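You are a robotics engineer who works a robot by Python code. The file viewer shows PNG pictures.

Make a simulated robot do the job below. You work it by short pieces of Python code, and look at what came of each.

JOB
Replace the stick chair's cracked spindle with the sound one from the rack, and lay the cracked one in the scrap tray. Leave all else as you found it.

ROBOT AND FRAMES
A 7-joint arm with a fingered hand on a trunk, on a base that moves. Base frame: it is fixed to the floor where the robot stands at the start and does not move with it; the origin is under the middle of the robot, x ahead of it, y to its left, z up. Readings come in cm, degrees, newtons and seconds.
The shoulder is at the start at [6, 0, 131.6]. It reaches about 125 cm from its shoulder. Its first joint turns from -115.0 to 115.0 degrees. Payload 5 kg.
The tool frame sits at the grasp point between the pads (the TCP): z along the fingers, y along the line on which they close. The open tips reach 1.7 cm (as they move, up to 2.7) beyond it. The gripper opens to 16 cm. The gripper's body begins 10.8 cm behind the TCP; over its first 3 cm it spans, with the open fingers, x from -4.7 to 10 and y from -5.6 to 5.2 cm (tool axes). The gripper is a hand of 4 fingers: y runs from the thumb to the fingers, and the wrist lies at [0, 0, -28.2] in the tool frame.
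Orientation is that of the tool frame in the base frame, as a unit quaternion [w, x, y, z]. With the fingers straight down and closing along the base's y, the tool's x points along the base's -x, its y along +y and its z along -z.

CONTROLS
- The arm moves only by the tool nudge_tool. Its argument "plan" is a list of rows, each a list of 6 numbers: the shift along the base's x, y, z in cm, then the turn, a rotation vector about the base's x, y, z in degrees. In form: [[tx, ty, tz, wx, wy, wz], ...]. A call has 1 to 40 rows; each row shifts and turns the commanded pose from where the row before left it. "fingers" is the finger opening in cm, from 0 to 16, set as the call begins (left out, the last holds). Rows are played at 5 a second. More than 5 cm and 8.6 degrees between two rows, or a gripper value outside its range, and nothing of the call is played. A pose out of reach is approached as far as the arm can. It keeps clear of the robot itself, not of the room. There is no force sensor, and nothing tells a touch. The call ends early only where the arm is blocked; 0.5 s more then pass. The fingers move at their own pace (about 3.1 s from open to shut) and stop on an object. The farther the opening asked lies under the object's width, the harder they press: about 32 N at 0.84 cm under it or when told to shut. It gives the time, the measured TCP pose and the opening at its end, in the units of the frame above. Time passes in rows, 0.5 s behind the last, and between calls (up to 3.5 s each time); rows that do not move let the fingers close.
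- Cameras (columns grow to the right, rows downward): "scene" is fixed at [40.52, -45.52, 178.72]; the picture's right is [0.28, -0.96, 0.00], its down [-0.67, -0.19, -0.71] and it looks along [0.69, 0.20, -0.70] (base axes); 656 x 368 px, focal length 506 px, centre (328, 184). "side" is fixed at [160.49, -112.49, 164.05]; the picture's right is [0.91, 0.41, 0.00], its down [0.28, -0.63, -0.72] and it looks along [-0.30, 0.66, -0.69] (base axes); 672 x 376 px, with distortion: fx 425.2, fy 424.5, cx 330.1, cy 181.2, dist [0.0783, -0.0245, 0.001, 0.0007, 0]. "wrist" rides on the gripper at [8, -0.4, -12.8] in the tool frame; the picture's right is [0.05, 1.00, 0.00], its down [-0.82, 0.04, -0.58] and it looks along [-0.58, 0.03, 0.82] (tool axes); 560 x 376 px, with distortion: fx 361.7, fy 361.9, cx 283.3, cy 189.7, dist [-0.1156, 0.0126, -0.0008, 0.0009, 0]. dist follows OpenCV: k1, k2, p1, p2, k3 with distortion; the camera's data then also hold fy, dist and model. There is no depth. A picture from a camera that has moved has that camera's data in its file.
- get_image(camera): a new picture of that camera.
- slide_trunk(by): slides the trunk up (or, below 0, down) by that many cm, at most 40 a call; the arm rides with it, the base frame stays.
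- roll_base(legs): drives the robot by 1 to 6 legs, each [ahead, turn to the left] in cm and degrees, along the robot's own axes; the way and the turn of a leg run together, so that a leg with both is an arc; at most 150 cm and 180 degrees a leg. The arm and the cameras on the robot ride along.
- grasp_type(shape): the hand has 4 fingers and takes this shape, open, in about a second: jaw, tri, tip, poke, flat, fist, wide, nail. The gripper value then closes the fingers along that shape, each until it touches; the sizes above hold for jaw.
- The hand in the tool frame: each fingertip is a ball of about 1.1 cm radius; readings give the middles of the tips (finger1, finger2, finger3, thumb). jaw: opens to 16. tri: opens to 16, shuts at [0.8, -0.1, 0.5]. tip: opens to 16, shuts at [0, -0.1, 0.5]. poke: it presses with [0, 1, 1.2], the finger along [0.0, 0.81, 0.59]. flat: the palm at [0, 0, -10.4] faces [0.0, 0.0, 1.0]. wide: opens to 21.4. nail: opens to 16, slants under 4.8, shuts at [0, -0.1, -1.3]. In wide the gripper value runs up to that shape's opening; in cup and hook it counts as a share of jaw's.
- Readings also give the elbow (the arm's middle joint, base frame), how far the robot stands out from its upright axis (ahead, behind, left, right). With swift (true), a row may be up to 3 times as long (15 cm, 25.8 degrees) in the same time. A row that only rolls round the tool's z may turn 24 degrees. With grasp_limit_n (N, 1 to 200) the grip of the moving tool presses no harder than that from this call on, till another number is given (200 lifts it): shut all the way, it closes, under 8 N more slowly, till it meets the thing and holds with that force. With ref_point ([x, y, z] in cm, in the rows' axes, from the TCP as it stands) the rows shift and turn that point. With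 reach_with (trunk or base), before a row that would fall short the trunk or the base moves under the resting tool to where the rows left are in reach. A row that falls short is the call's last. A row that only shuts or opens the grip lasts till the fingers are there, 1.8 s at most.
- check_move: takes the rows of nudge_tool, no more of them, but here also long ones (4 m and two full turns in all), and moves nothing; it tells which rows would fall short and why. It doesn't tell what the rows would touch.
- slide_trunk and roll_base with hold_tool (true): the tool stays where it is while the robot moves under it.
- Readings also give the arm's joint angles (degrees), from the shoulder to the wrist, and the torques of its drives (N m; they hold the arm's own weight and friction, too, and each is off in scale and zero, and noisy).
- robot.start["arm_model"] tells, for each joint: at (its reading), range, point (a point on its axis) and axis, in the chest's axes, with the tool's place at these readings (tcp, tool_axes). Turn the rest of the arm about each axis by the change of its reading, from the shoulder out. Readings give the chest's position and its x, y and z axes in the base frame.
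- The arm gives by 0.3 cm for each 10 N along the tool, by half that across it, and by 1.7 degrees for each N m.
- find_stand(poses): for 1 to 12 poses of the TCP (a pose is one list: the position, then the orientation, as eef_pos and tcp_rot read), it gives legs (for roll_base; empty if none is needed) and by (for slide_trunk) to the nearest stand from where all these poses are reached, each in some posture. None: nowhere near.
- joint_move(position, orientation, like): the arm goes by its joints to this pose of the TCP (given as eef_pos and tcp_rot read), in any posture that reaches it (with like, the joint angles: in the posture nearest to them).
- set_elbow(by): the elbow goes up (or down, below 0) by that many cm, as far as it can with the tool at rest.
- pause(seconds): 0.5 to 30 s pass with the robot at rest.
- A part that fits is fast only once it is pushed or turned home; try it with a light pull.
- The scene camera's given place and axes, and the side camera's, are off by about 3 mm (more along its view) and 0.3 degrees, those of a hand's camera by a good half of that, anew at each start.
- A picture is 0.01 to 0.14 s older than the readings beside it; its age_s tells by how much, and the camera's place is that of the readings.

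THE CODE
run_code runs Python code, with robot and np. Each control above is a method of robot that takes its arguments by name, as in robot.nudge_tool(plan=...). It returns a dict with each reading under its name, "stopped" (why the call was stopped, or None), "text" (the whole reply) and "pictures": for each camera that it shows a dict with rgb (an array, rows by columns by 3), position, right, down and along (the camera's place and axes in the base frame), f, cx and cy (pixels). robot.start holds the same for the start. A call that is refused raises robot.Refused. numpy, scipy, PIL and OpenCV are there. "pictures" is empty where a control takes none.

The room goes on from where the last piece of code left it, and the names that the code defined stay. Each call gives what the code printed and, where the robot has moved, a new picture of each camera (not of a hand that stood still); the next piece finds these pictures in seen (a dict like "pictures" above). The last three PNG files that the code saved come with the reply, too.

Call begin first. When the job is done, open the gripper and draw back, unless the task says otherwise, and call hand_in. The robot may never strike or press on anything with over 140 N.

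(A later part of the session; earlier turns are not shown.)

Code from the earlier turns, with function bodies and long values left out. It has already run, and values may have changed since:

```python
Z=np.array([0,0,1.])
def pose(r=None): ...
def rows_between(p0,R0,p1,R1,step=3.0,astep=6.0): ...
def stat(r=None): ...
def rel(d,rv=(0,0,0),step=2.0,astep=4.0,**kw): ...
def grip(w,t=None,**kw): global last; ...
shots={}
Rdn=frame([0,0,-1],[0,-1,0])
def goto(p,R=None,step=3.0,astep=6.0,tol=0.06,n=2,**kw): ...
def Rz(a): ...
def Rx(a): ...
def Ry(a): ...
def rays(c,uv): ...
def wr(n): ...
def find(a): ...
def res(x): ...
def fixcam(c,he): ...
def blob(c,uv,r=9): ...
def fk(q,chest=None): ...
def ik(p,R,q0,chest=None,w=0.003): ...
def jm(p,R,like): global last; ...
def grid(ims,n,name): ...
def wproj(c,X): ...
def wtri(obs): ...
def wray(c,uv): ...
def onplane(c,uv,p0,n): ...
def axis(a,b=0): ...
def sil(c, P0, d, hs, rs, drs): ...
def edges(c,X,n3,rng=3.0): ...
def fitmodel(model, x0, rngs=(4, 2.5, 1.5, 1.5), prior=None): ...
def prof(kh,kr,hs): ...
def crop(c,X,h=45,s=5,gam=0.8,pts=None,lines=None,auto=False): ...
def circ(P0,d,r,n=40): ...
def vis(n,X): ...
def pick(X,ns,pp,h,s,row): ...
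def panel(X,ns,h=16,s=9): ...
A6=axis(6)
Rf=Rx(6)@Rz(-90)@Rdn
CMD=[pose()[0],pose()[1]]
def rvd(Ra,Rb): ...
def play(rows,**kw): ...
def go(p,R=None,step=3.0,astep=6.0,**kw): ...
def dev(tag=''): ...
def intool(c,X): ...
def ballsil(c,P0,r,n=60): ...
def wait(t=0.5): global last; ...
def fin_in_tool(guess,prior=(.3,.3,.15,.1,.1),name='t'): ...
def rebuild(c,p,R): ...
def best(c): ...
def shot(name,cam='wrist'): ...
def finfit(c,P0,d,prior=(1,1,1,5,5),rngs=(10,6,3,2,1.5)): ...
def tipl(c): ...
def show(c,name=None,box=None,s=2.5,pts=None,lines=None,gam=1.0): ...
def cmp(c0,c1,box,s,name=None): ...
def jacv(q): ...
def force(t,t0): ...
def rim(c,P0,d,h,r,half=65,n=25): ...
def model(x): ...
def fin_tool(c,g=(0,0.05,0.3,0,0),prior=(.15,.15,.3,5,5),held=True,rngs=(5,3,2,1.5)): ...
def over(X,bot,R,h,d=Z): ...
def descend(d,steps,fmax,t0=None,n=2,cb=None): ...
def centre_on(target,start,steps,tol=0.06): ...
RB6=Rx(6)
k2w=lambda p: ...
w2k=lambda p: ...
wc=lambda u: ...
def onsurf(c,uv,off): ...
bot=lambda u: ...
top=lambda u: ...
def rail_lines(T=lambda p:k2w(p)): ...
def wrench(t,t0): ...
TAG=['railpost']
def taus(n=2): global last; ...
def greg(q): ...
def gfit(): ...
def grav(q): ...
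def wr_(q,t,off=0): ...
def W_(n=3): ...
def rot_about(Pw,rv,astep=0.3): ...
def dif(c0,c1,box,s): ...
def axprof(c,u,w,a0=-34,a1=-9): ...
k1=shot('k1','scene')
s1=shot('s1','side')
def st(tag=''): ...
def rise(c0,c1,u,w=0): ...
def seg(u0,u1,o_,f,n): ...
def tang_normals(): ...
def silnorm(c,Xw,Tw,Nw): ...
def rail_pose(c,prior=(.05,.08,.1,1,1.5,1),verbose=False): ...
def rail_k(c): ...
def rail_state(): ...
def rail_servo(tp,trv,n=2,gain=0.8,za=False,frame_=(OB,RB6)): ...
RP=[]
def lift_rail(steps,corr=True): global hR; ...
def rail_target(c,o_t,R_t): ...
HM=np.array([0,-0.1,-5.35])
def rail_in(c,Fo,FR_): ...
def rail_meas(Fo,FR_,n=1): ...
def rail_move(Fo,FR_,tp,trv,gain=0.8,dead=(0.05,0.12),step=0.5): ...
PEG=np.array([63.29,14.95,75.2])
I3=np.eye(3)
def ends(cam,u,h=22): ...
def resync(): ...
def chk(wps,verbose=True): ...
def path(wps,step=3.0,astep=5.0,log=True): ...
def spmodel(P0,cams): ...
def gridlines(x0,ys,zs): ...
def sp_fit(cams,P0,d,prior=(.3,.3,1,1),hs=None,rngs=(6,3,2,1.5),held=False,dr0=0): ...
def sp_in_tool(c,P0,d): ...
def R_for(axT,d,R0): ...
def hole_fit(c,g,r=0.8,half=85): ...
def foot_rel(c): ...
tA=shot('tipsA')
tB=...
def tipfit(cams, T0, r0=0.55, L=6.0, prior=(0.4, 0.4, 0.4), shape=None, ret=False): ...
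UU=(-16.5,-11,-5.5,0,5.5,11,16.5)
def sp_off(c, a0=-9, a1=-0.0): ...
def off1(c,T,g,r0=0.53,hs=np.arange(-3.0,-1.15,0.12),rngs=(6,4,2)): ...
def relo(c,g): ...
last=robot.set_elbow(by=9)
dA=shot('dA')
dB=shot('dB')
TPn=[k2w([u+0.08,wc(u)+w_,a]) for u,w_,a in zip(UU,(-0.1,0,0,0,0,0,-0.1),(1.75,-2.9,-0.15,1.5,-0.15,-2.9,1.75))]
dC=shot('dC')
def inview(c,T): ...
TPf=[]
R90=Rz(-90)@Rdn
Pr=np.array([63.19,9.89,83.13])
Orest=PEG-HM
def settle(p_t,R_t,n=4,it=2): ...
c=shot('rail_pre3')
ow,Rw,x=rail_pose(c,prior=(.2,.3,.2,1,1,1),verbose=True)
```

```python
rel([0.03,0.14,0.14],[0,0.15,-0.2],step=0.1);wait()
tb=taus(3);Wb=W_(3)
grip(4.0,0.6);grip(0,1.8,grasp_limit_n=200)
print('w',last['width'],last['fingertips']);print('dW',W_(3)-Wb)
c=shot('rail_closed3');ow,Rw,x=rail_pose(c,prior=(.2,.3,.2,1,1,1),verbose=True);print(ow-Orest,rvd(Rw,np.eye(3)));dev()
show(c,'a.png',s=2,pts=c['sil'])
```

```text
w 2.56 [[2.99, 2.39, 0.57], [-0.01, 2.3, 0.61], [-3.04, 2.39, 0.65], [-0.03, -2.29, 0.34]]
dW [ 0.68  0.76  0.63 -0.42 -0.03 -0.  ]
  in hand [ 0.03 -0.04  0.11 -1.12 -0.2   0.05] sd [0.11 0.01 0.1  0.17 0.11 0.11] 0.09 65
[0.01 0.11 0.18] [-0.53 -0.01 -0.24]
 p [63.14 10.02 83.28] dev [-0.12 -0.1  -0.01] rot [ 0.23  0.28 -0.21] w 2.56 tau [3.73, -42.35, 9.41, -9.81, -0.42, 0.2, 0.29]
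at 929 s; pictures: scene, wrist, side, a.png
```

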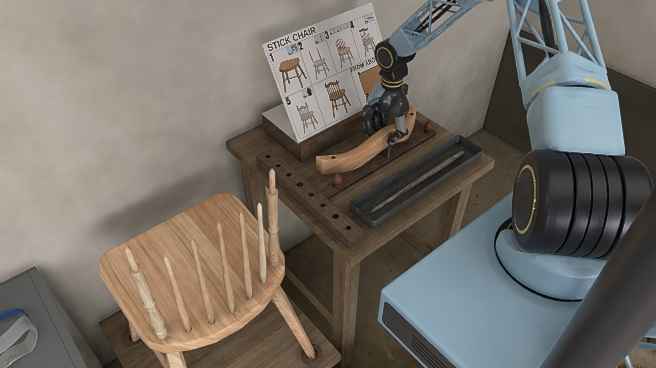

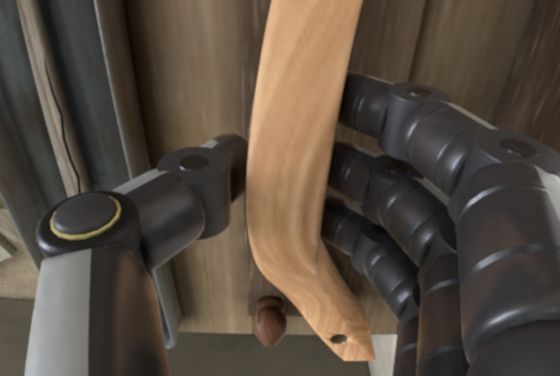

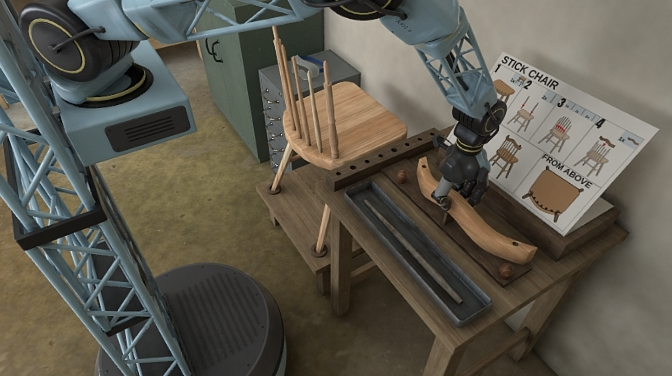

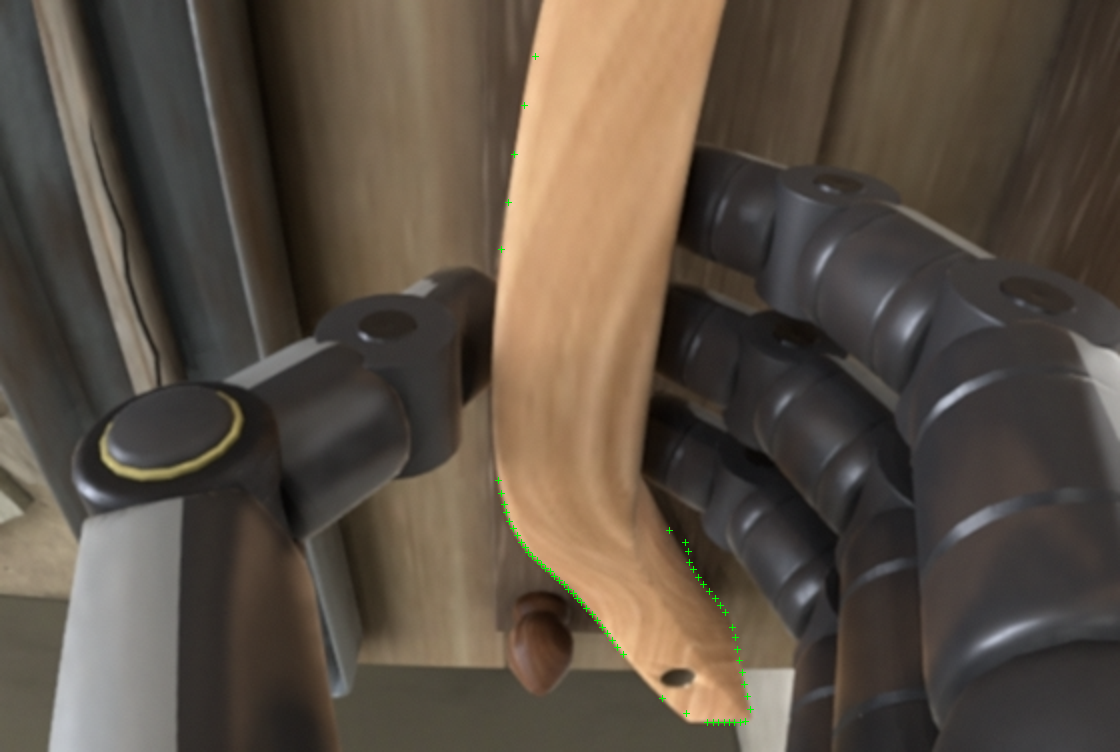

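```python
t0=taus(3)
for h in [0.4,0.8,1.2,1.7,2.2,2.7,3.3,4.0]:
    rail_move(PEG,I3,[0,0.05,h],[-0.2,0,0],gain=0.7,dead=(0.08,0.3),step=0.15)
    F_=force(taus(2),t0);print(h,'F',F_)
    if F_[2]>8: break
print(rail_meas(PEG,I3));c=shots['t'];show(c,'a.png',s=2,pts=c['sil']);
```

```text
rail [-0.01  0.08  0.22] [-0.5  -0.02 -0.27] inhand [-1.1  -0.15  0.01]
0.4 F [-1.08 -0.05  2.42]
   rail [ 0.03 -0.06  0.21] [-1.14 -0.09 -0.18] inhand [-1.7  -0.29  0.13]
0.8 F [-1.79 -1.43  3.35]
   rail [ 0.07 -0.02  0.75] [-0.73 -0.12 -0.2 ] inhand [-1.71 -0.29 -0.06]
1.2 F [-1.6  -2.93  4.36]
   rail [ 0.01 -0.03  1.15] [-0.68 -0.23 -0.2 ] inhand [-1.59 -0.45 -0.01]
1.7 F [-1.47 -2.3   3.97]
   rail [ 0.07 -0.1   1.65] [-0.14 -0.31 -0.22] inhand [-1.8  -0.69 -0.12]
2.2 F [-0.82  0.34  2.76]
   rail [ 0.06 -0.02  2.16] [-0.68 -0.25 -0.16] inhand [-2.23 -0.65 -0.1 ]
2.7 F [-1.58 -2.16  3.33]
   rail [ 0.08 -0.11  2.71] [ 0.08 -0.25 -0.19] inhand [-1.7  -0.65 -0.12]
3.3 F [-0.55  1.23  2.05]
   rail [ 0.06 -0.02  3.52] [-0.21 -0.63 -0.26] inhand [-2.03 -0.7  -0.19]
4.0 F [-0.62  1.36  1.73]
(array([0.02, 0.08, 3.99]), array([ 0.  , -0.13, -0.29]), array([-2.04, -0.68, -0.21]))
at 952 s; pictures: scene, wrist, side, a.png
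```

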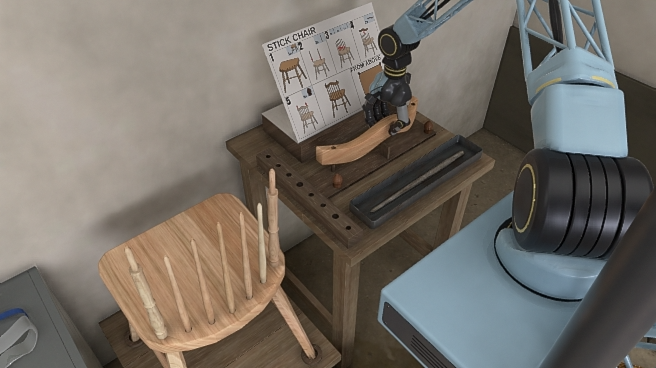

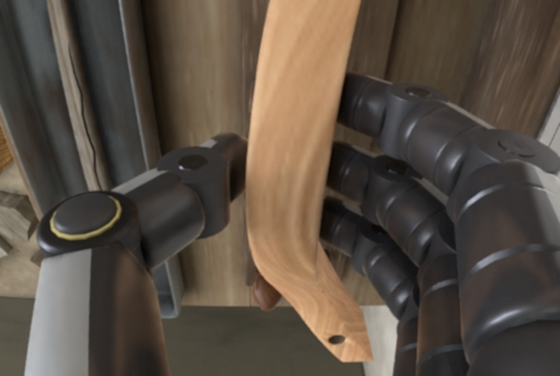

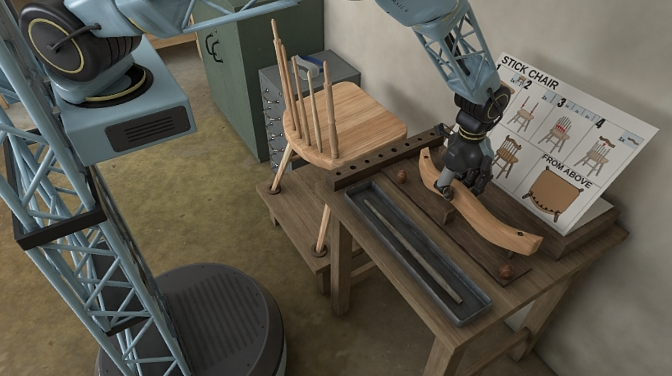

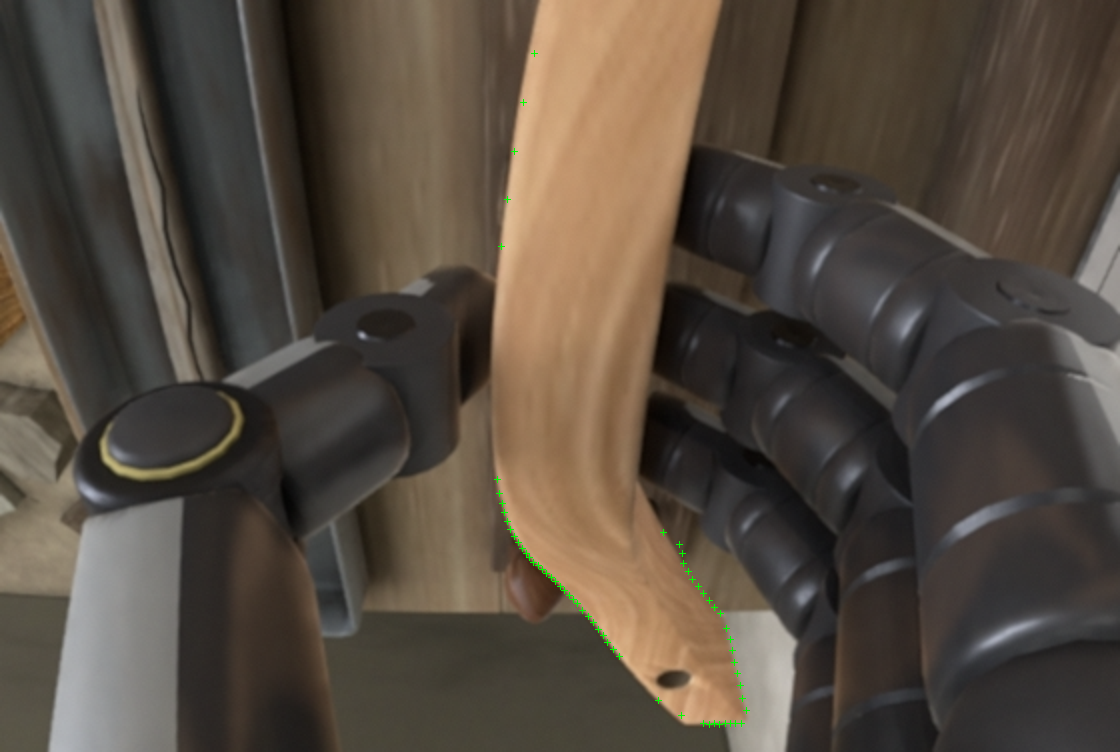

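```python
Rc=CMD[1].copy();Rk=RB6@Rc
Pk=k2w([0.05,-5.1,2.6+11])
path([([63,7,96],Rc),([58,-3,119],Rc),([25,-5,121],Rk),(Pk+A6*4,Rk),(Pk,Rk)],step=2.0,astep=3,log=False)
Fo=k2w([0,-0.1,-5.35]);FR_=RB6
wait(1.0);stat();print(rail_meas(Fo,FR_,2))
```

```text
every row is in reach
t 965.9 p [ -0.38  -6.71 115.88] x [-1.0, 0.01, 0.01] z [-0.009, 0.133, -0.991] w 2.52 stop None
   q [7.1, 25.9, 47.4, 121.6, -37.7, 39.6, 65.9] tau [3.57, -24.26, 7.33, -13.84, -0.6, -0.27, 0.2] elb [ 28.25 -30.37 174.48] chest z 130.94
Traceback (most recent call last):
  File "code109", line 5, in <module>
    wait(1.0);stat();print(rail_meas(Fo,FR_,2))
                           ~~~~~~~~~^^^^^^^^^^
  File "code59", line 8, in rail_meas
    wait();c=shot('t');pos,rv,x=rail_in(c,Fo,FR_);out.append(np.r_[pos,rv,x[3:]])
             ~~~~^^^^^
  File "code23", line 11, in shot
    c=best(c) if cam=='wrist' else fixcam(c,CORR[cam]); shots[name]=c; return c
      ~~~~^^^
  File "code23", line 6, in best
    p1,R1=c['pose'];R2=B.T@Rot.from_matrix(Rc(c)).as_matrix().T@CTR
                                           ~~^^^
TypeError: 'numpy.ndarray' object is not callable
at 966 s; pictures: scene, wrist, side
```

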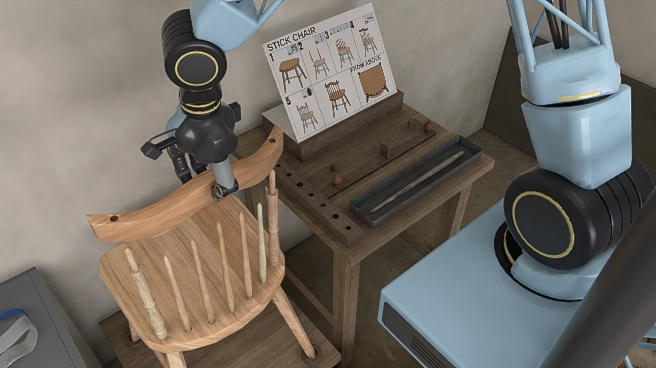

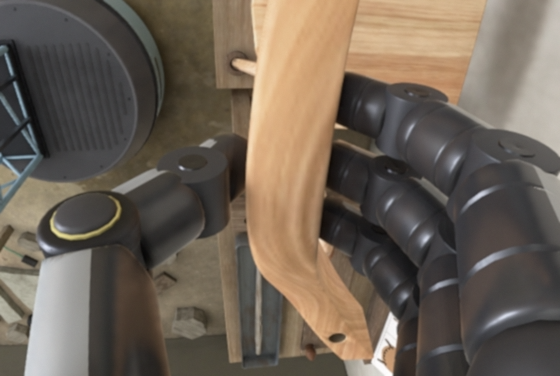

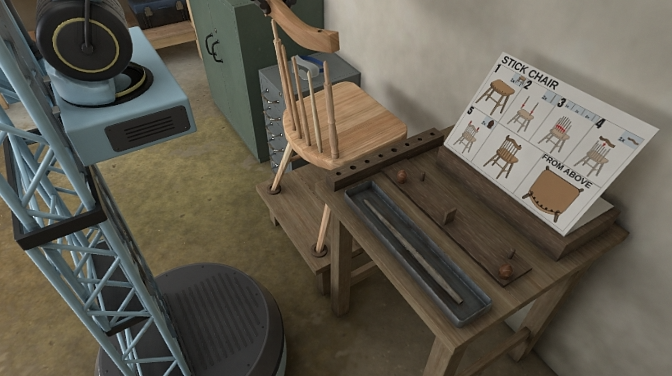

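```python
import linecache,re
srcs={k:''.join(v[2]) for k,v in linecache.cache.items() if k.startswith('code') and len(v)>2}
print(len(srcs))
defs={}
for k,s_ in srcs.items():
    for m_ in re.finditer(r'^def (\w+)\(',s_,re.M): defs[m_.group(1)]=k
    for m_ in re.finditer(r'^(\w+)\s*=\s*lambda',s_,re.M): defs[m_.group(1)]=k
print([(n_,k) for n_,k in defs.items() if not callable(globals().get(n_))])
for k,s_ in srcs.items():
    for l in s_.split('\n'):
        if re.search(r'(def Rc\b|\bRc\s*=\s*lambda)',l): print(k,l)
```

```text
111
[('Rc', 'code3')]
code3 def Rc(c): return np.array([c['right'],c['down'],c['along']],float)
code110         if re.search(r'(def Rc\b|\bRc\s*=\s*lambda)',l): print(k,l)
at 966 s; pictures: none, as the robot has not moved
```

```python
def Rc(c): return np.array([c['right'],c['down'],c['along']],float)
print(rail_meas(Fo,FR_,2))
rail_move(Fo,FR_,[0.05,0.03,9.5],[-0.2,0.05,0.1],gain=1.0)
rail_move(Fo,FR_,[0.05,0.03,8.3],[-0.2,0.05,0.1],gain=0.8)
print(rail_meas(Fo,FR_,3));c=shots['t']
k=shot('k','scene');s=shot('s','side');ow,Rw,x=rail_pose(c,prior=(.05,.1,.1,2.5,1.5,1))
LL=rail_lines(lambda p:ow+p@Rw.T)+[circ(ow+Rw@[u,-0.1,a],Rw[:,2],0.75) for u in (-16.5,16.5) for a in (0,-5.35)]
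show(c,'a.png',s=2,pts=c['sil']);show(k,'b.png',(70,110,310,300),5,lines=LL,pts=TPf);show(s,'c.png',(240,0,360,110),8,lines=LL,pts=TPf);
```

```text
(array([-0.11, -0.33, 11.02]), array([-0.83,  0.15, -0.19]), array([-2.72, -0.51,  0.26]))
   rail [-0.11 -0.34 11.01] [-0.9   0.11 -0.15] inhand [-2.8  -0.55  0.3 ]
   rail [0.11 0.12 9.59] [-0.07 -0.12  0.21] inhand [-2.77 -0.47  0.24]
(array([0.04, 0.12, 8.26]), array([ 0.02, -0.05,  0.3 ]), array([-2.73, -0.48,  0.23]))
at 972 s; pictures: scene, wrist, side, a.png, b.png, c.png
```

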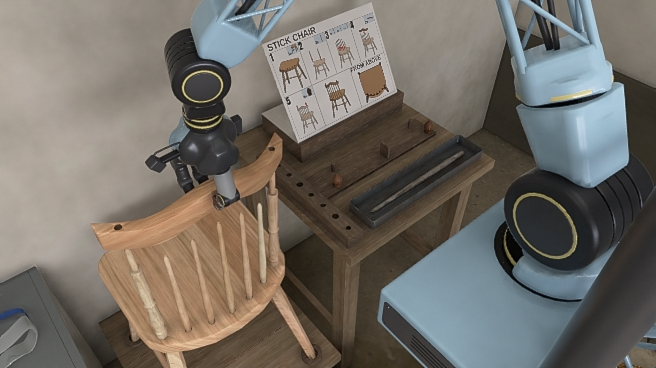

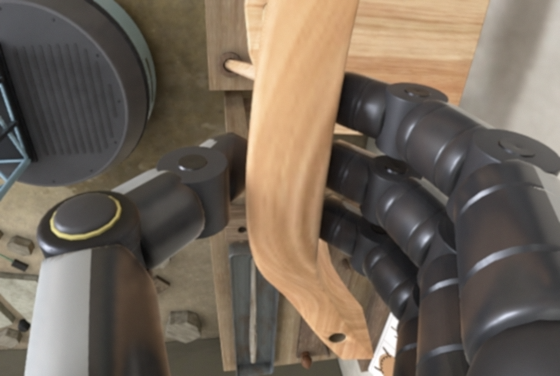

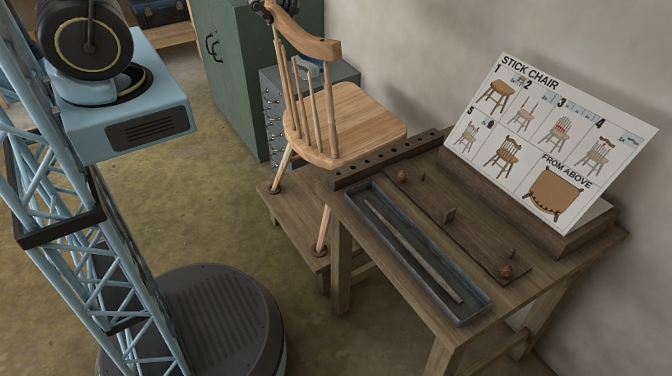

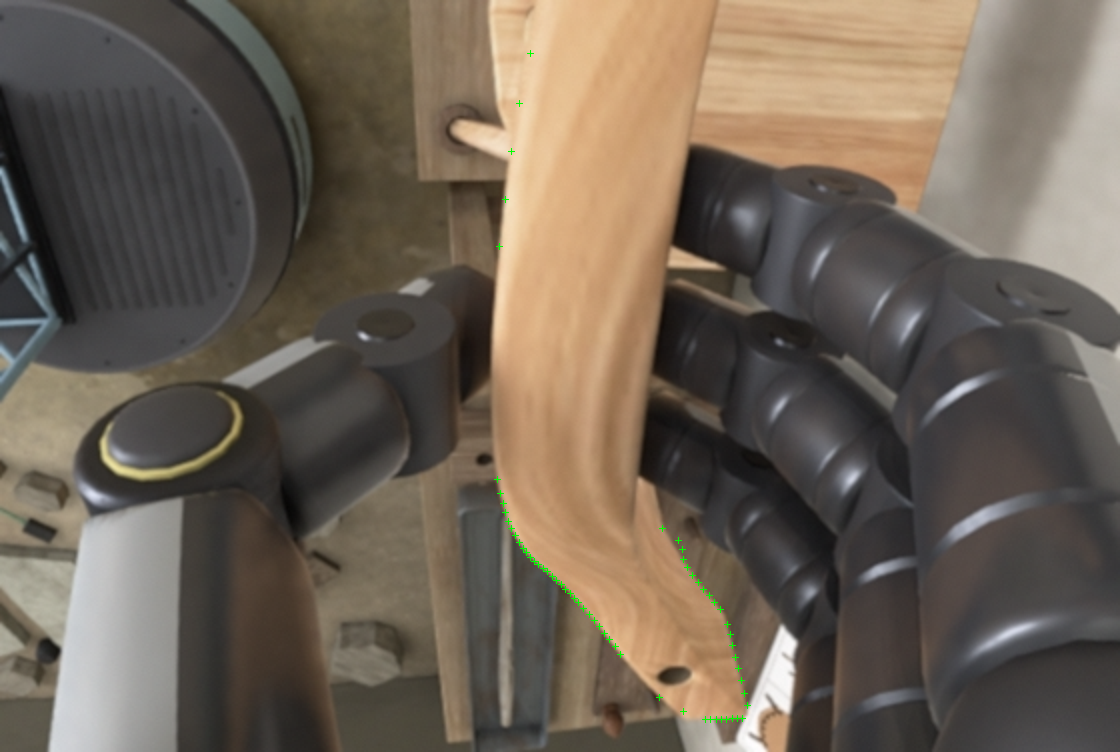

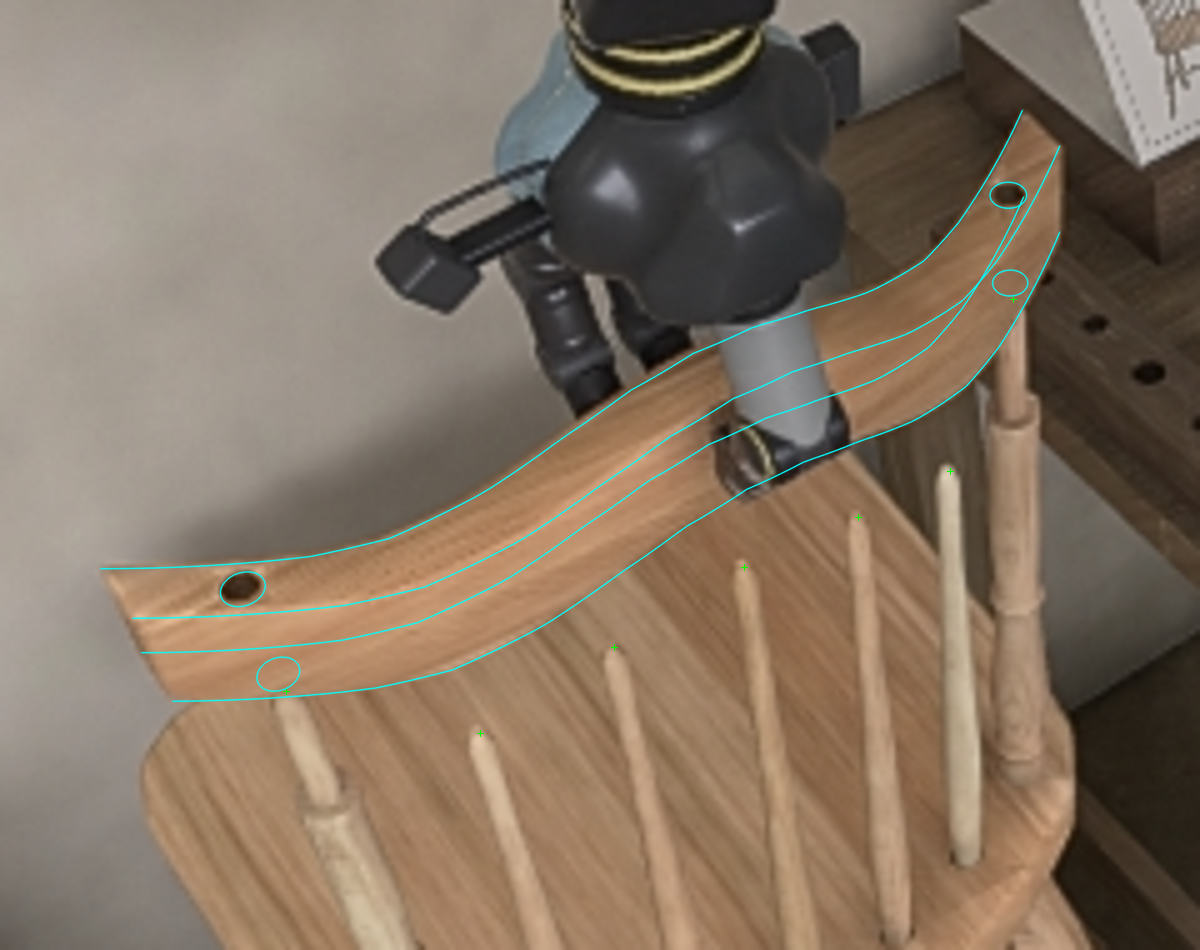

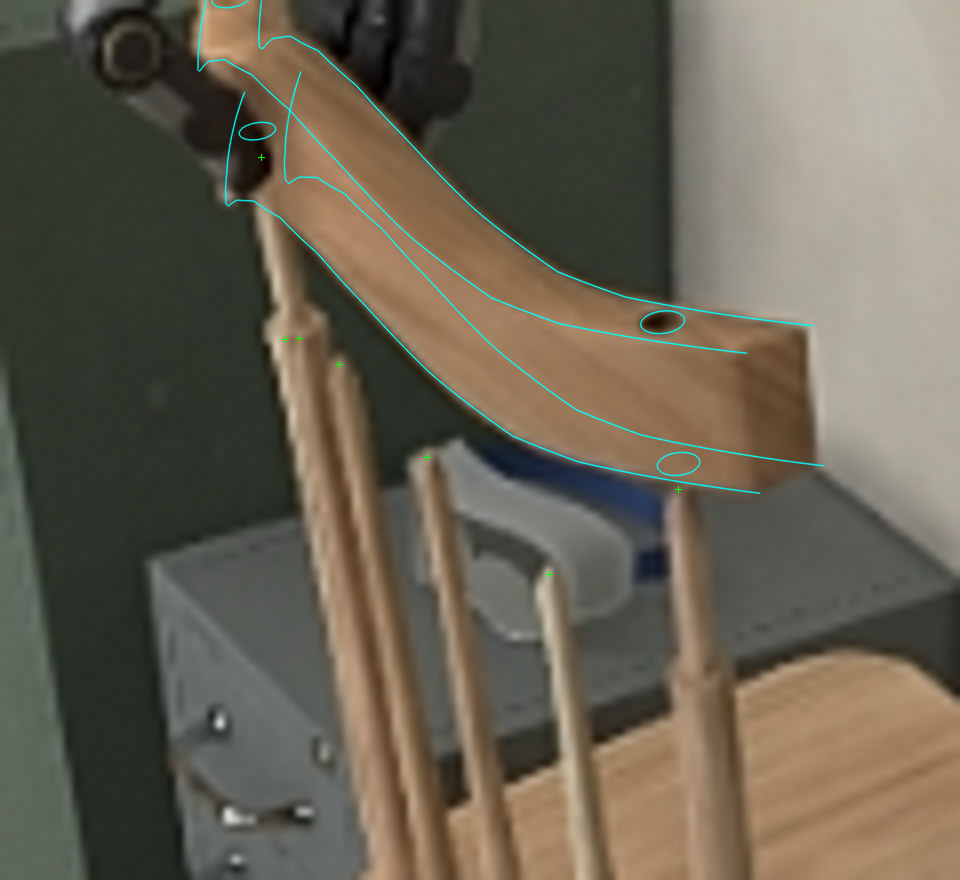

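```python
TAG[0]='railback'
t0r=taus(5)
TGT=[0.05,0.05];TRV=[-0.2,0.05,0.1]
def lower(hs,fmax=4.5,dead=(0.1,0.3),gain=0.6):
    for h in hs:
        rail_move(Fo,FR_,[TGT[0],TGT[1],h],TRV,gain=gain,dead=dead,step=0.15)
        F_=force(taus(2),t0r)@RB6;print(h,'F',F_)
        if -F_[2]>fmax: return False
    return True
ok=lower([7.6,7.2,6.8,6.4,6.0,5.5])
print(ok,rail_meas(Fo,FR_,2))
k=shot('k','scene');s=shot('s','side')
show(k,'b.png',(70,110,310,300),4);show(s,'c.png',(240,0,360,110),6);
```

```text
rail [0.05 0.13 8.26] [ 0.05 -0.03  0.28] inhand [-2.7  -0.46  0.21]
7.6 F [-0.02 -0.02  0.44]
   rail [0.05 0.12 7.66] [-0.02 -0.09  0.28] inhand [-2.76 -0.51  0.24]
7.2 F [-0.11  0.21  0.05]
   rail [0.05 0.19 7.13] [-0.02 -0.01  0.08] inhand [-2.79 -0.47  0.07]
6.8 F [ 0.21 -0.08  1.18]
   rail [0.16 0.11 6.79] [0.03 0.06 0.04] inhand [-2.7  -0.42  0.02]
6.4 F [ 0.25 -0.39  1.8 ]
   rail [ 0.13 -0.02  6.38] [-0.84 -0.05  0.43] inhand [-3.57 -0.49  0.35]
6.0 F [ 0.28 -0.17  1.21]
   rail [0.19 0.14 6.04] [-0.23  0.33  0.16] inhand [-3.42 -0.21  0.19]
5.5 F [ 0.32 -0.19  1.82]
True (array([0.12, 0.08, 5.6 ]), array([-0.36,  0.06,  0.34]), array([-3.59, -0.42,  0.3 ]))
at 991 s; pictures: scene, wrist, side, b.png, c.png
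```

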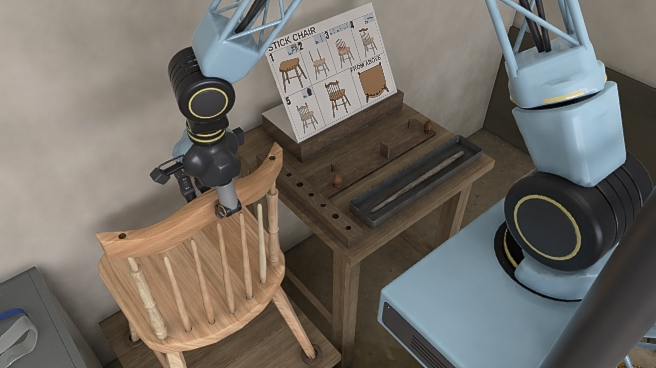

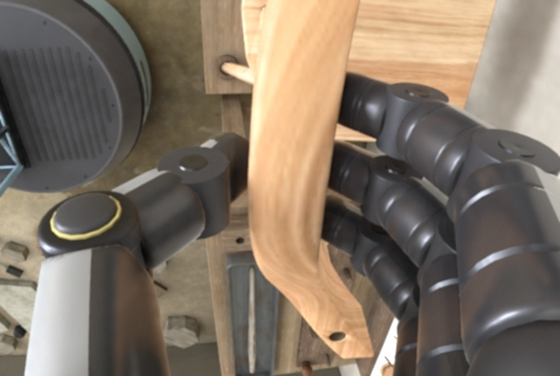

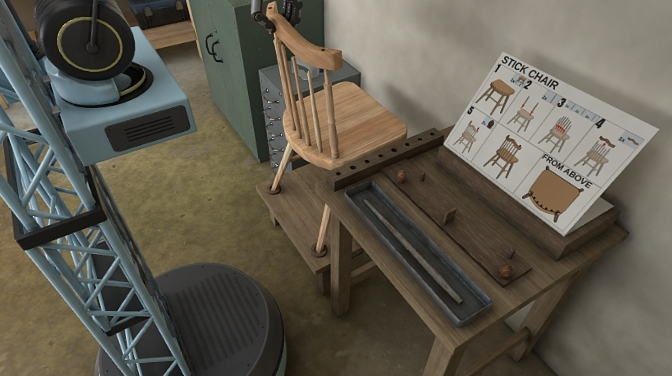

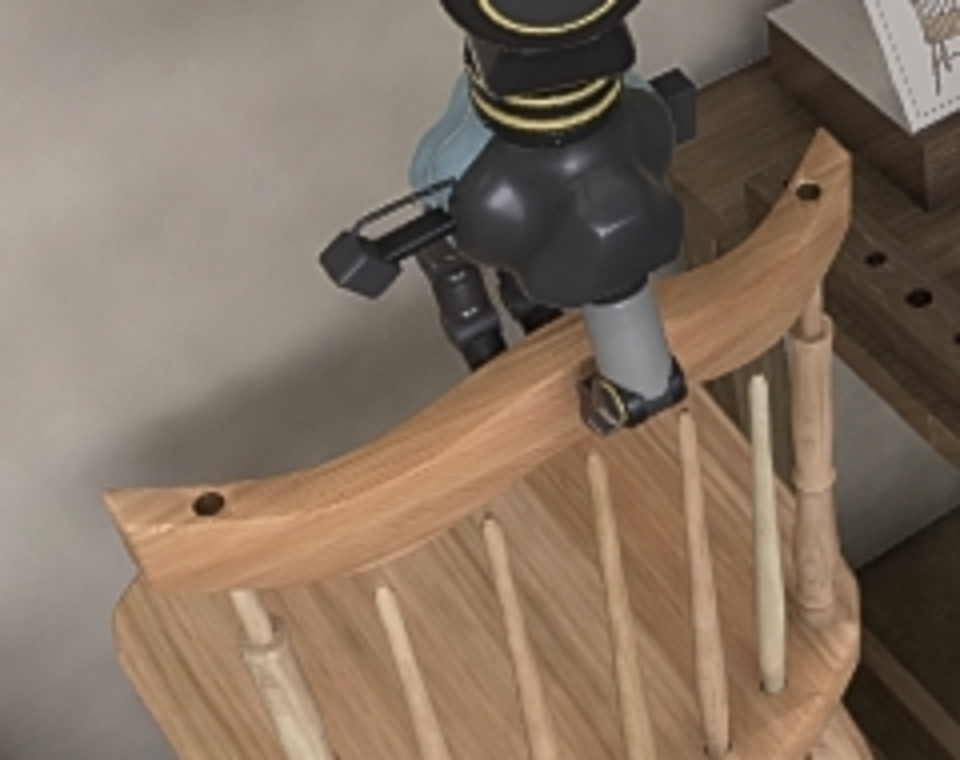

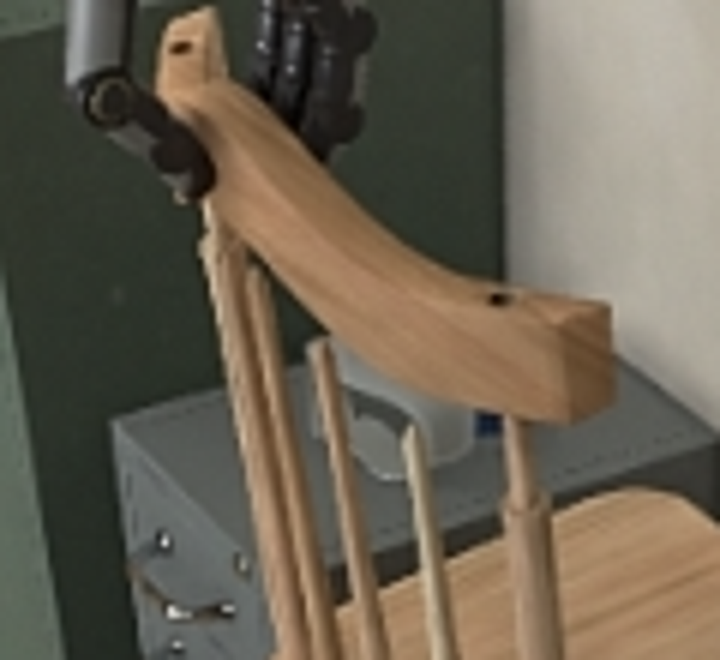

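```python
ok=lower([5.0,4.5,4.0,3.5,3.0,2.6])
print(ok,rail_meas(Fo,FR_,3));c=shots['t']
k=shot('k','scene');s=shot('s','side');ow,Rw,x=rail_pose(c,prior=(.05,.1,.1,2.5,1.5,1))
for i,u in enumerate(UU):
    print(u,'tip rel hole',(TPf[i]-ow)@Rw-[u,wc(u)-(0.1 if abs(u)>16 else 0),bot(u)])
LL=rail_lines(lambda p:ow+p@Rw.T)
show(k,'b.png',(70,130,310,320),4,lines=LL);show(s,'c.png',(240,0,360,110),6,lines=LL);
```

```text
rail [0.12 0.11 5.63] [-0.24  0.22  0.24] inhand [-3.47 -0.27  0.21]
5.0 F [ 0.49 -0.4   2.21]
   rail [0.1  0.11 4.94] [-0.31  0.16  0.25] inhand [-3.57 -0.32  0.23]
4.5 F [ 0.58 -0.41  2.4 ]
   rail [0.1  0.07 4.52] [-0.23  0.31  0.19] inhand [-3.46 -0.18  0.15]
4.0 F [ 0.54 -0.46  2.97]
   rail [0.14 0.09 4.03] [-0.19  0.28  0.12] inhand [-3.38 -0.23  0.13]
3.5 F [ 0.78 -0.88  3.59]
   rail [0.15 0.07 3.4 ] [-0.19  0.31  0.17] inhand [-3.41 -0.2   0.11]
3.0 F [ 0.96 -0.92  3.89]
   rail [0.08 0.03 3.1 ] [-0.21  0.32  0.15] inhand [-3.4  -0.2   0.11]
2.6 F [ 0.9  -0.93  4.46]
True (array([0.13, 0.05, 2.55]), array([-0.31,  0.17,  0.17]), array([-3.53, -0.29,  0.17]))
-16.5 tip rel hole [-0.09 -0.01  4.56]
-11 tip rel hole [-0.06  0.   -0.69]
-5.5 tip rel hole [-0.11  0.16 -0.44]
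0 tip rel hole [-0.09 -0.06 -0.56]
5.5 tip rel hole [-0.09 -0.12 -0.46]
11 tip rel hole [ 0.01 -0.18 -0.66]
16.5 tip rel hole [-0.05 -0.06  4.83]
at 1008 s; pictures: scene, wrist, side, b.png, c.png
```

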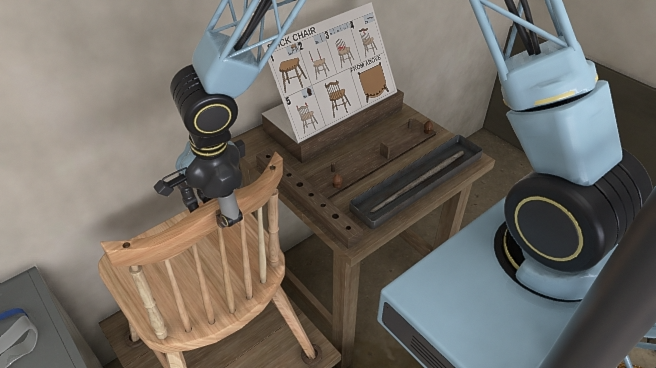

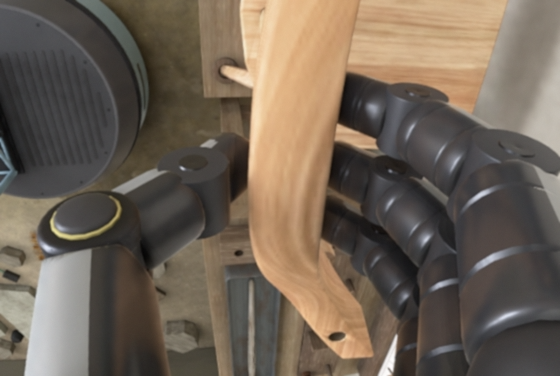

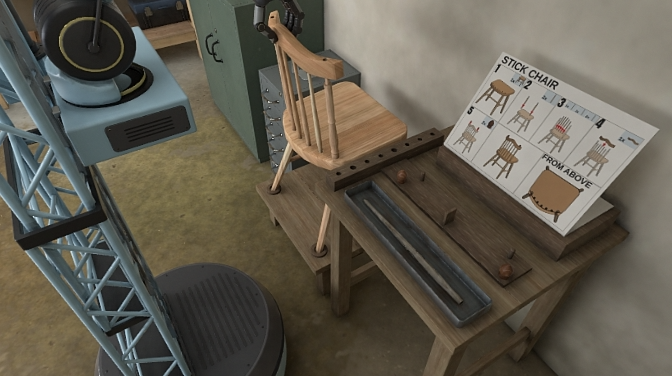

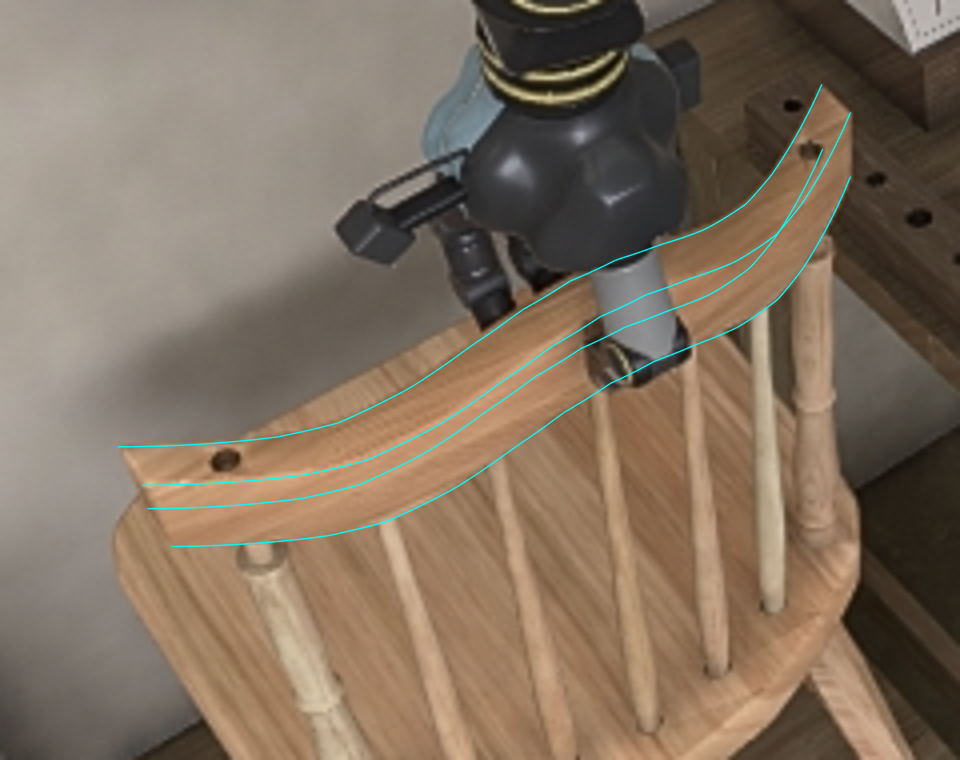

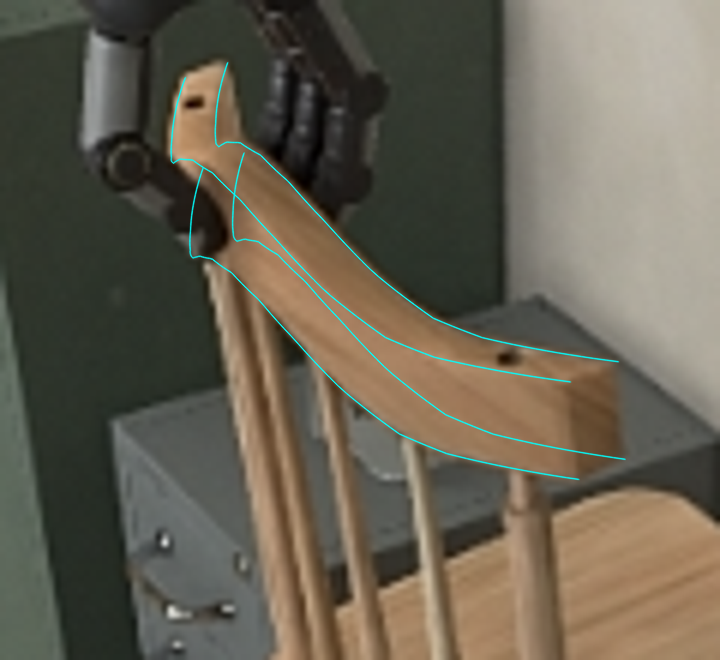

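```python
Wz=W_(5);print(Wz)
def lower(hs,fmax=4.5,dead=(0.1,0.3),gain=0.6):
    for h in hs:
        rail_move(Fo,FR_,[TGT[0],TGT[1],h],TRV,gain=gain,dead=dead,step=0.12)
        Wd=W_(3)-Wz;F_=Wd[:3]@RB6;print(h,'F',F_,'M',Wd[3:])
        if -F_[2]>fmax: return False
    return True
TGT=[0.06,0.05]
ok=lower([2.25,1.95,1.65,1.35,1.05,0.75])
print(ok,rail_meas(Fo,FR_,2))
k=shot('k','scene');s=shot('s','side')
show(k,'b.png',(70,130,310,320),4);show(s,'c.png',(240,0,360,110),6);
```

```text
[-0.5   3.02  4.54  0.27  0.04 -1.1 ]
   rail [0.12 0.08 2.58] [-0.24  0.27  0.11] inhand [-3.46 -0.19  0.11]
2.25 F [-0.19  0.59 -0.51] M [-0.2  -0.09 -0.01]
   rail [0.16 0.14 2.24] [-0.18  0.42  0.1 ] inhand [-3.38 -0.13  0.06]
1.95 F [ 0.18 -0.06 -0.04] M [ 0.03  0.04 -0.01]
   rail [0.16 0.13 1.95] [-0.1   0.34  0.  ] inhand [-3.34 -0.2   0.01]
1.65 F [-0.6   0.73 -0.22] M [-0.34 -0.2  -0.02]
   rail [0.13 0.15 1.58] [-0.19  0.32  0.02] inhand [-3.4  -0.25  0.03]
1.35 F [-0.53  0.77 -0.43] M [-0.22 -0.21 -0.06]
   rail [0.2  0.16 1.47] [-0.03  0.43 -0.04] inhand [-3.26 -0.11 -0.06]
1.05 F [-0.11  0.02 -0.22] M [-0.1  -0.12 -0.01]
   rail [0.22 0.09 0.94] [-0.19  0.33  0.02] inhand [-3.39 -0.2  -0.02]
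0.75 F [-0.56  1.05 -0.51] M [-0.43 -0.22 -0.02]
True (array([0.13, 0.16, 0.85]), array([-0.2 ,  0.38, -0.02]), array([-3.43, -0.18, -0.02]))
at 1029 s; pictures: scene, wrist, side, b.png, c.png
```

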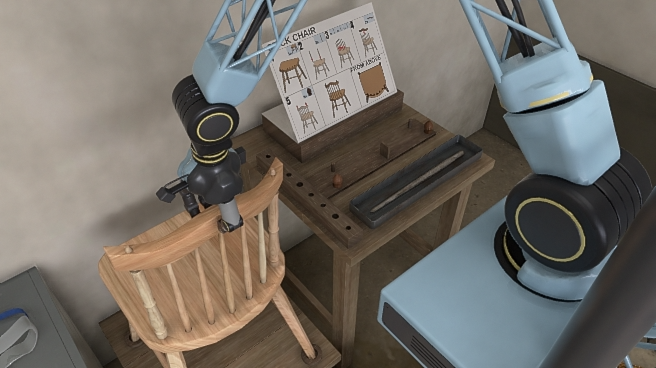

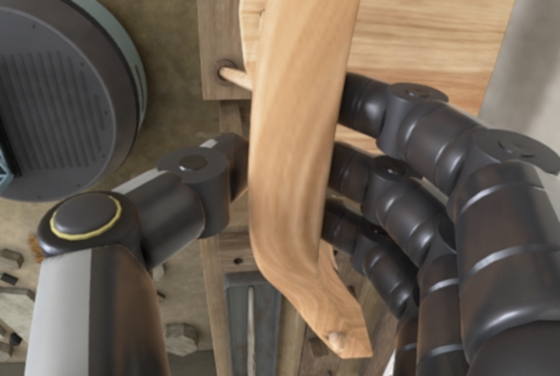

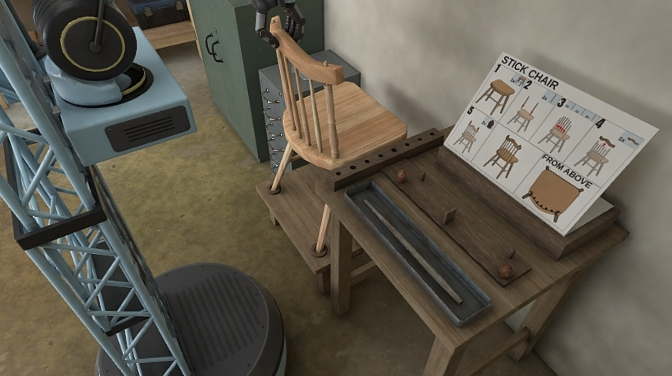

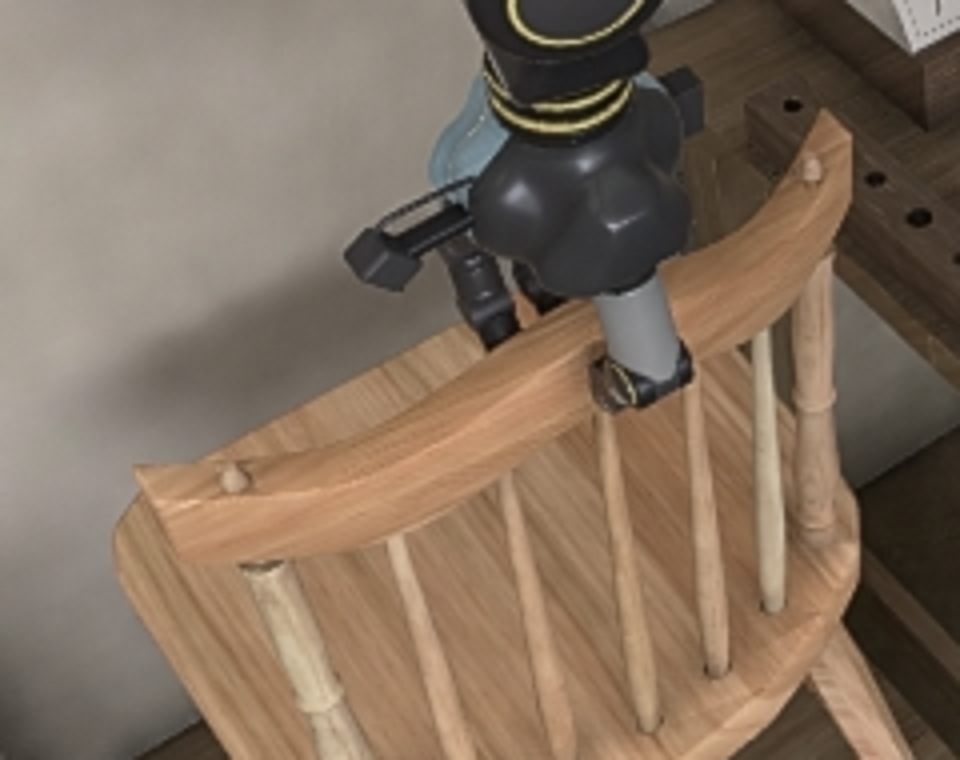

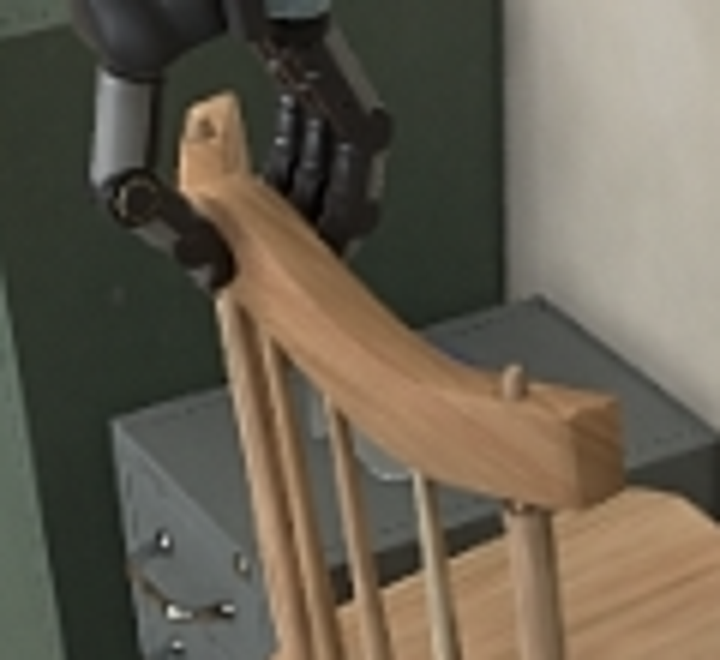

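```python
def pushrail(steps,fmax):
    for s_ in steps:
        rel(-A6*s_,step=0.1);Wd=W_(3)-Wz;F_=Wd[:3]@RB6;c=shot('t');pos,rv,x=rail_in(c,Fo,FR_);print(s_,'F',F_,'M',Wd[3:],'rail',pos,rv,'inhand',x)
        if -F_[2]>fmax: return
pushrail([0.3,0.25,0.2,0.15,0.15,0.15,0.15,0.15,0.15],14)
k=shot('k','scene');s=shot('s','side')
cmp(k1,k,(90,150,300,340),3,'b.png');cmp(s1,s,(255,10,355,170),5,'c.png');
```

```text
0.3 F [ 0.05  0.31 -0.2 ] M [-0.1  -0.08  0.01] rail [0.3  0.04 0.42] [-0.54 -0.01  0.26] inhand [-0.01 -0.13  0.07 -3.74 -0.53  0.2 ]
0.25 F [0.07 0.43 0.23] M [-0.38 -0.08  0.03] rail [0.18 0.08 0.2 ] [-0.39  0.26  0.05] inhand [-0.01 -0.09  0.12 -3.55 -0.28  0.04]
0.2 F [0.32 0.32 0.34] M [-0.24  0.09  0.04] rail [ 0.18  0.03 -0.04] [-0.5   0.1   0.14] inhand [ 0.   -0.1   0.11 -3.77 -0.45  0.15]
0.15 F [-0.7   0.8  -3.14] M [-0.11 -0.23 -0.07] rail [ 0.17  0.13 -0.06] [-0.14 -0.08  0.04] inhand [ 0.01 -0.09  0.12 -3.32 -0.49  0.05]
0.15 F [-0.16  1.12 -6.63] M [-0.3  -0.28 -0.05] rail [ 0.27  0.22 -0.04] [ 0.21  0.03 -0.11] inhand [ 0.02 -0.09  0.14 -3.06 -0.45 -0.06]
0.15 F [ 0.13  1.   -8.6 ] M [-0.44 -0.12  0.01] rail [ 0.22  0.19 -0.04] [ 0.35  0.08 -0.15] inhand [ 0.01 -0.09  0.16 -2.98 -0.49 -0.09]
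0.15 F [ -0.6    1.78 -12.25] M [-0.39 -0.2  -0.01] rail [ 0.18  0.08 -0.09] [ 0.01 -0.39  0.12] inhand [-0.01 -0.14  0.12 -3.35 -0.82  0.18]
0.15 F [ -0.45   2.09 -14.89] M [-0.32 -0.2   0.01] rail [ 0.19  0.15 -0.04] [ 0.37 -0.1  -0.06] inhand [-0.   -0.12  0.15 -3.03 -0.62 -0.01]
at 1047 s; pictures: scene, wrist, side, b.png, c.png
```

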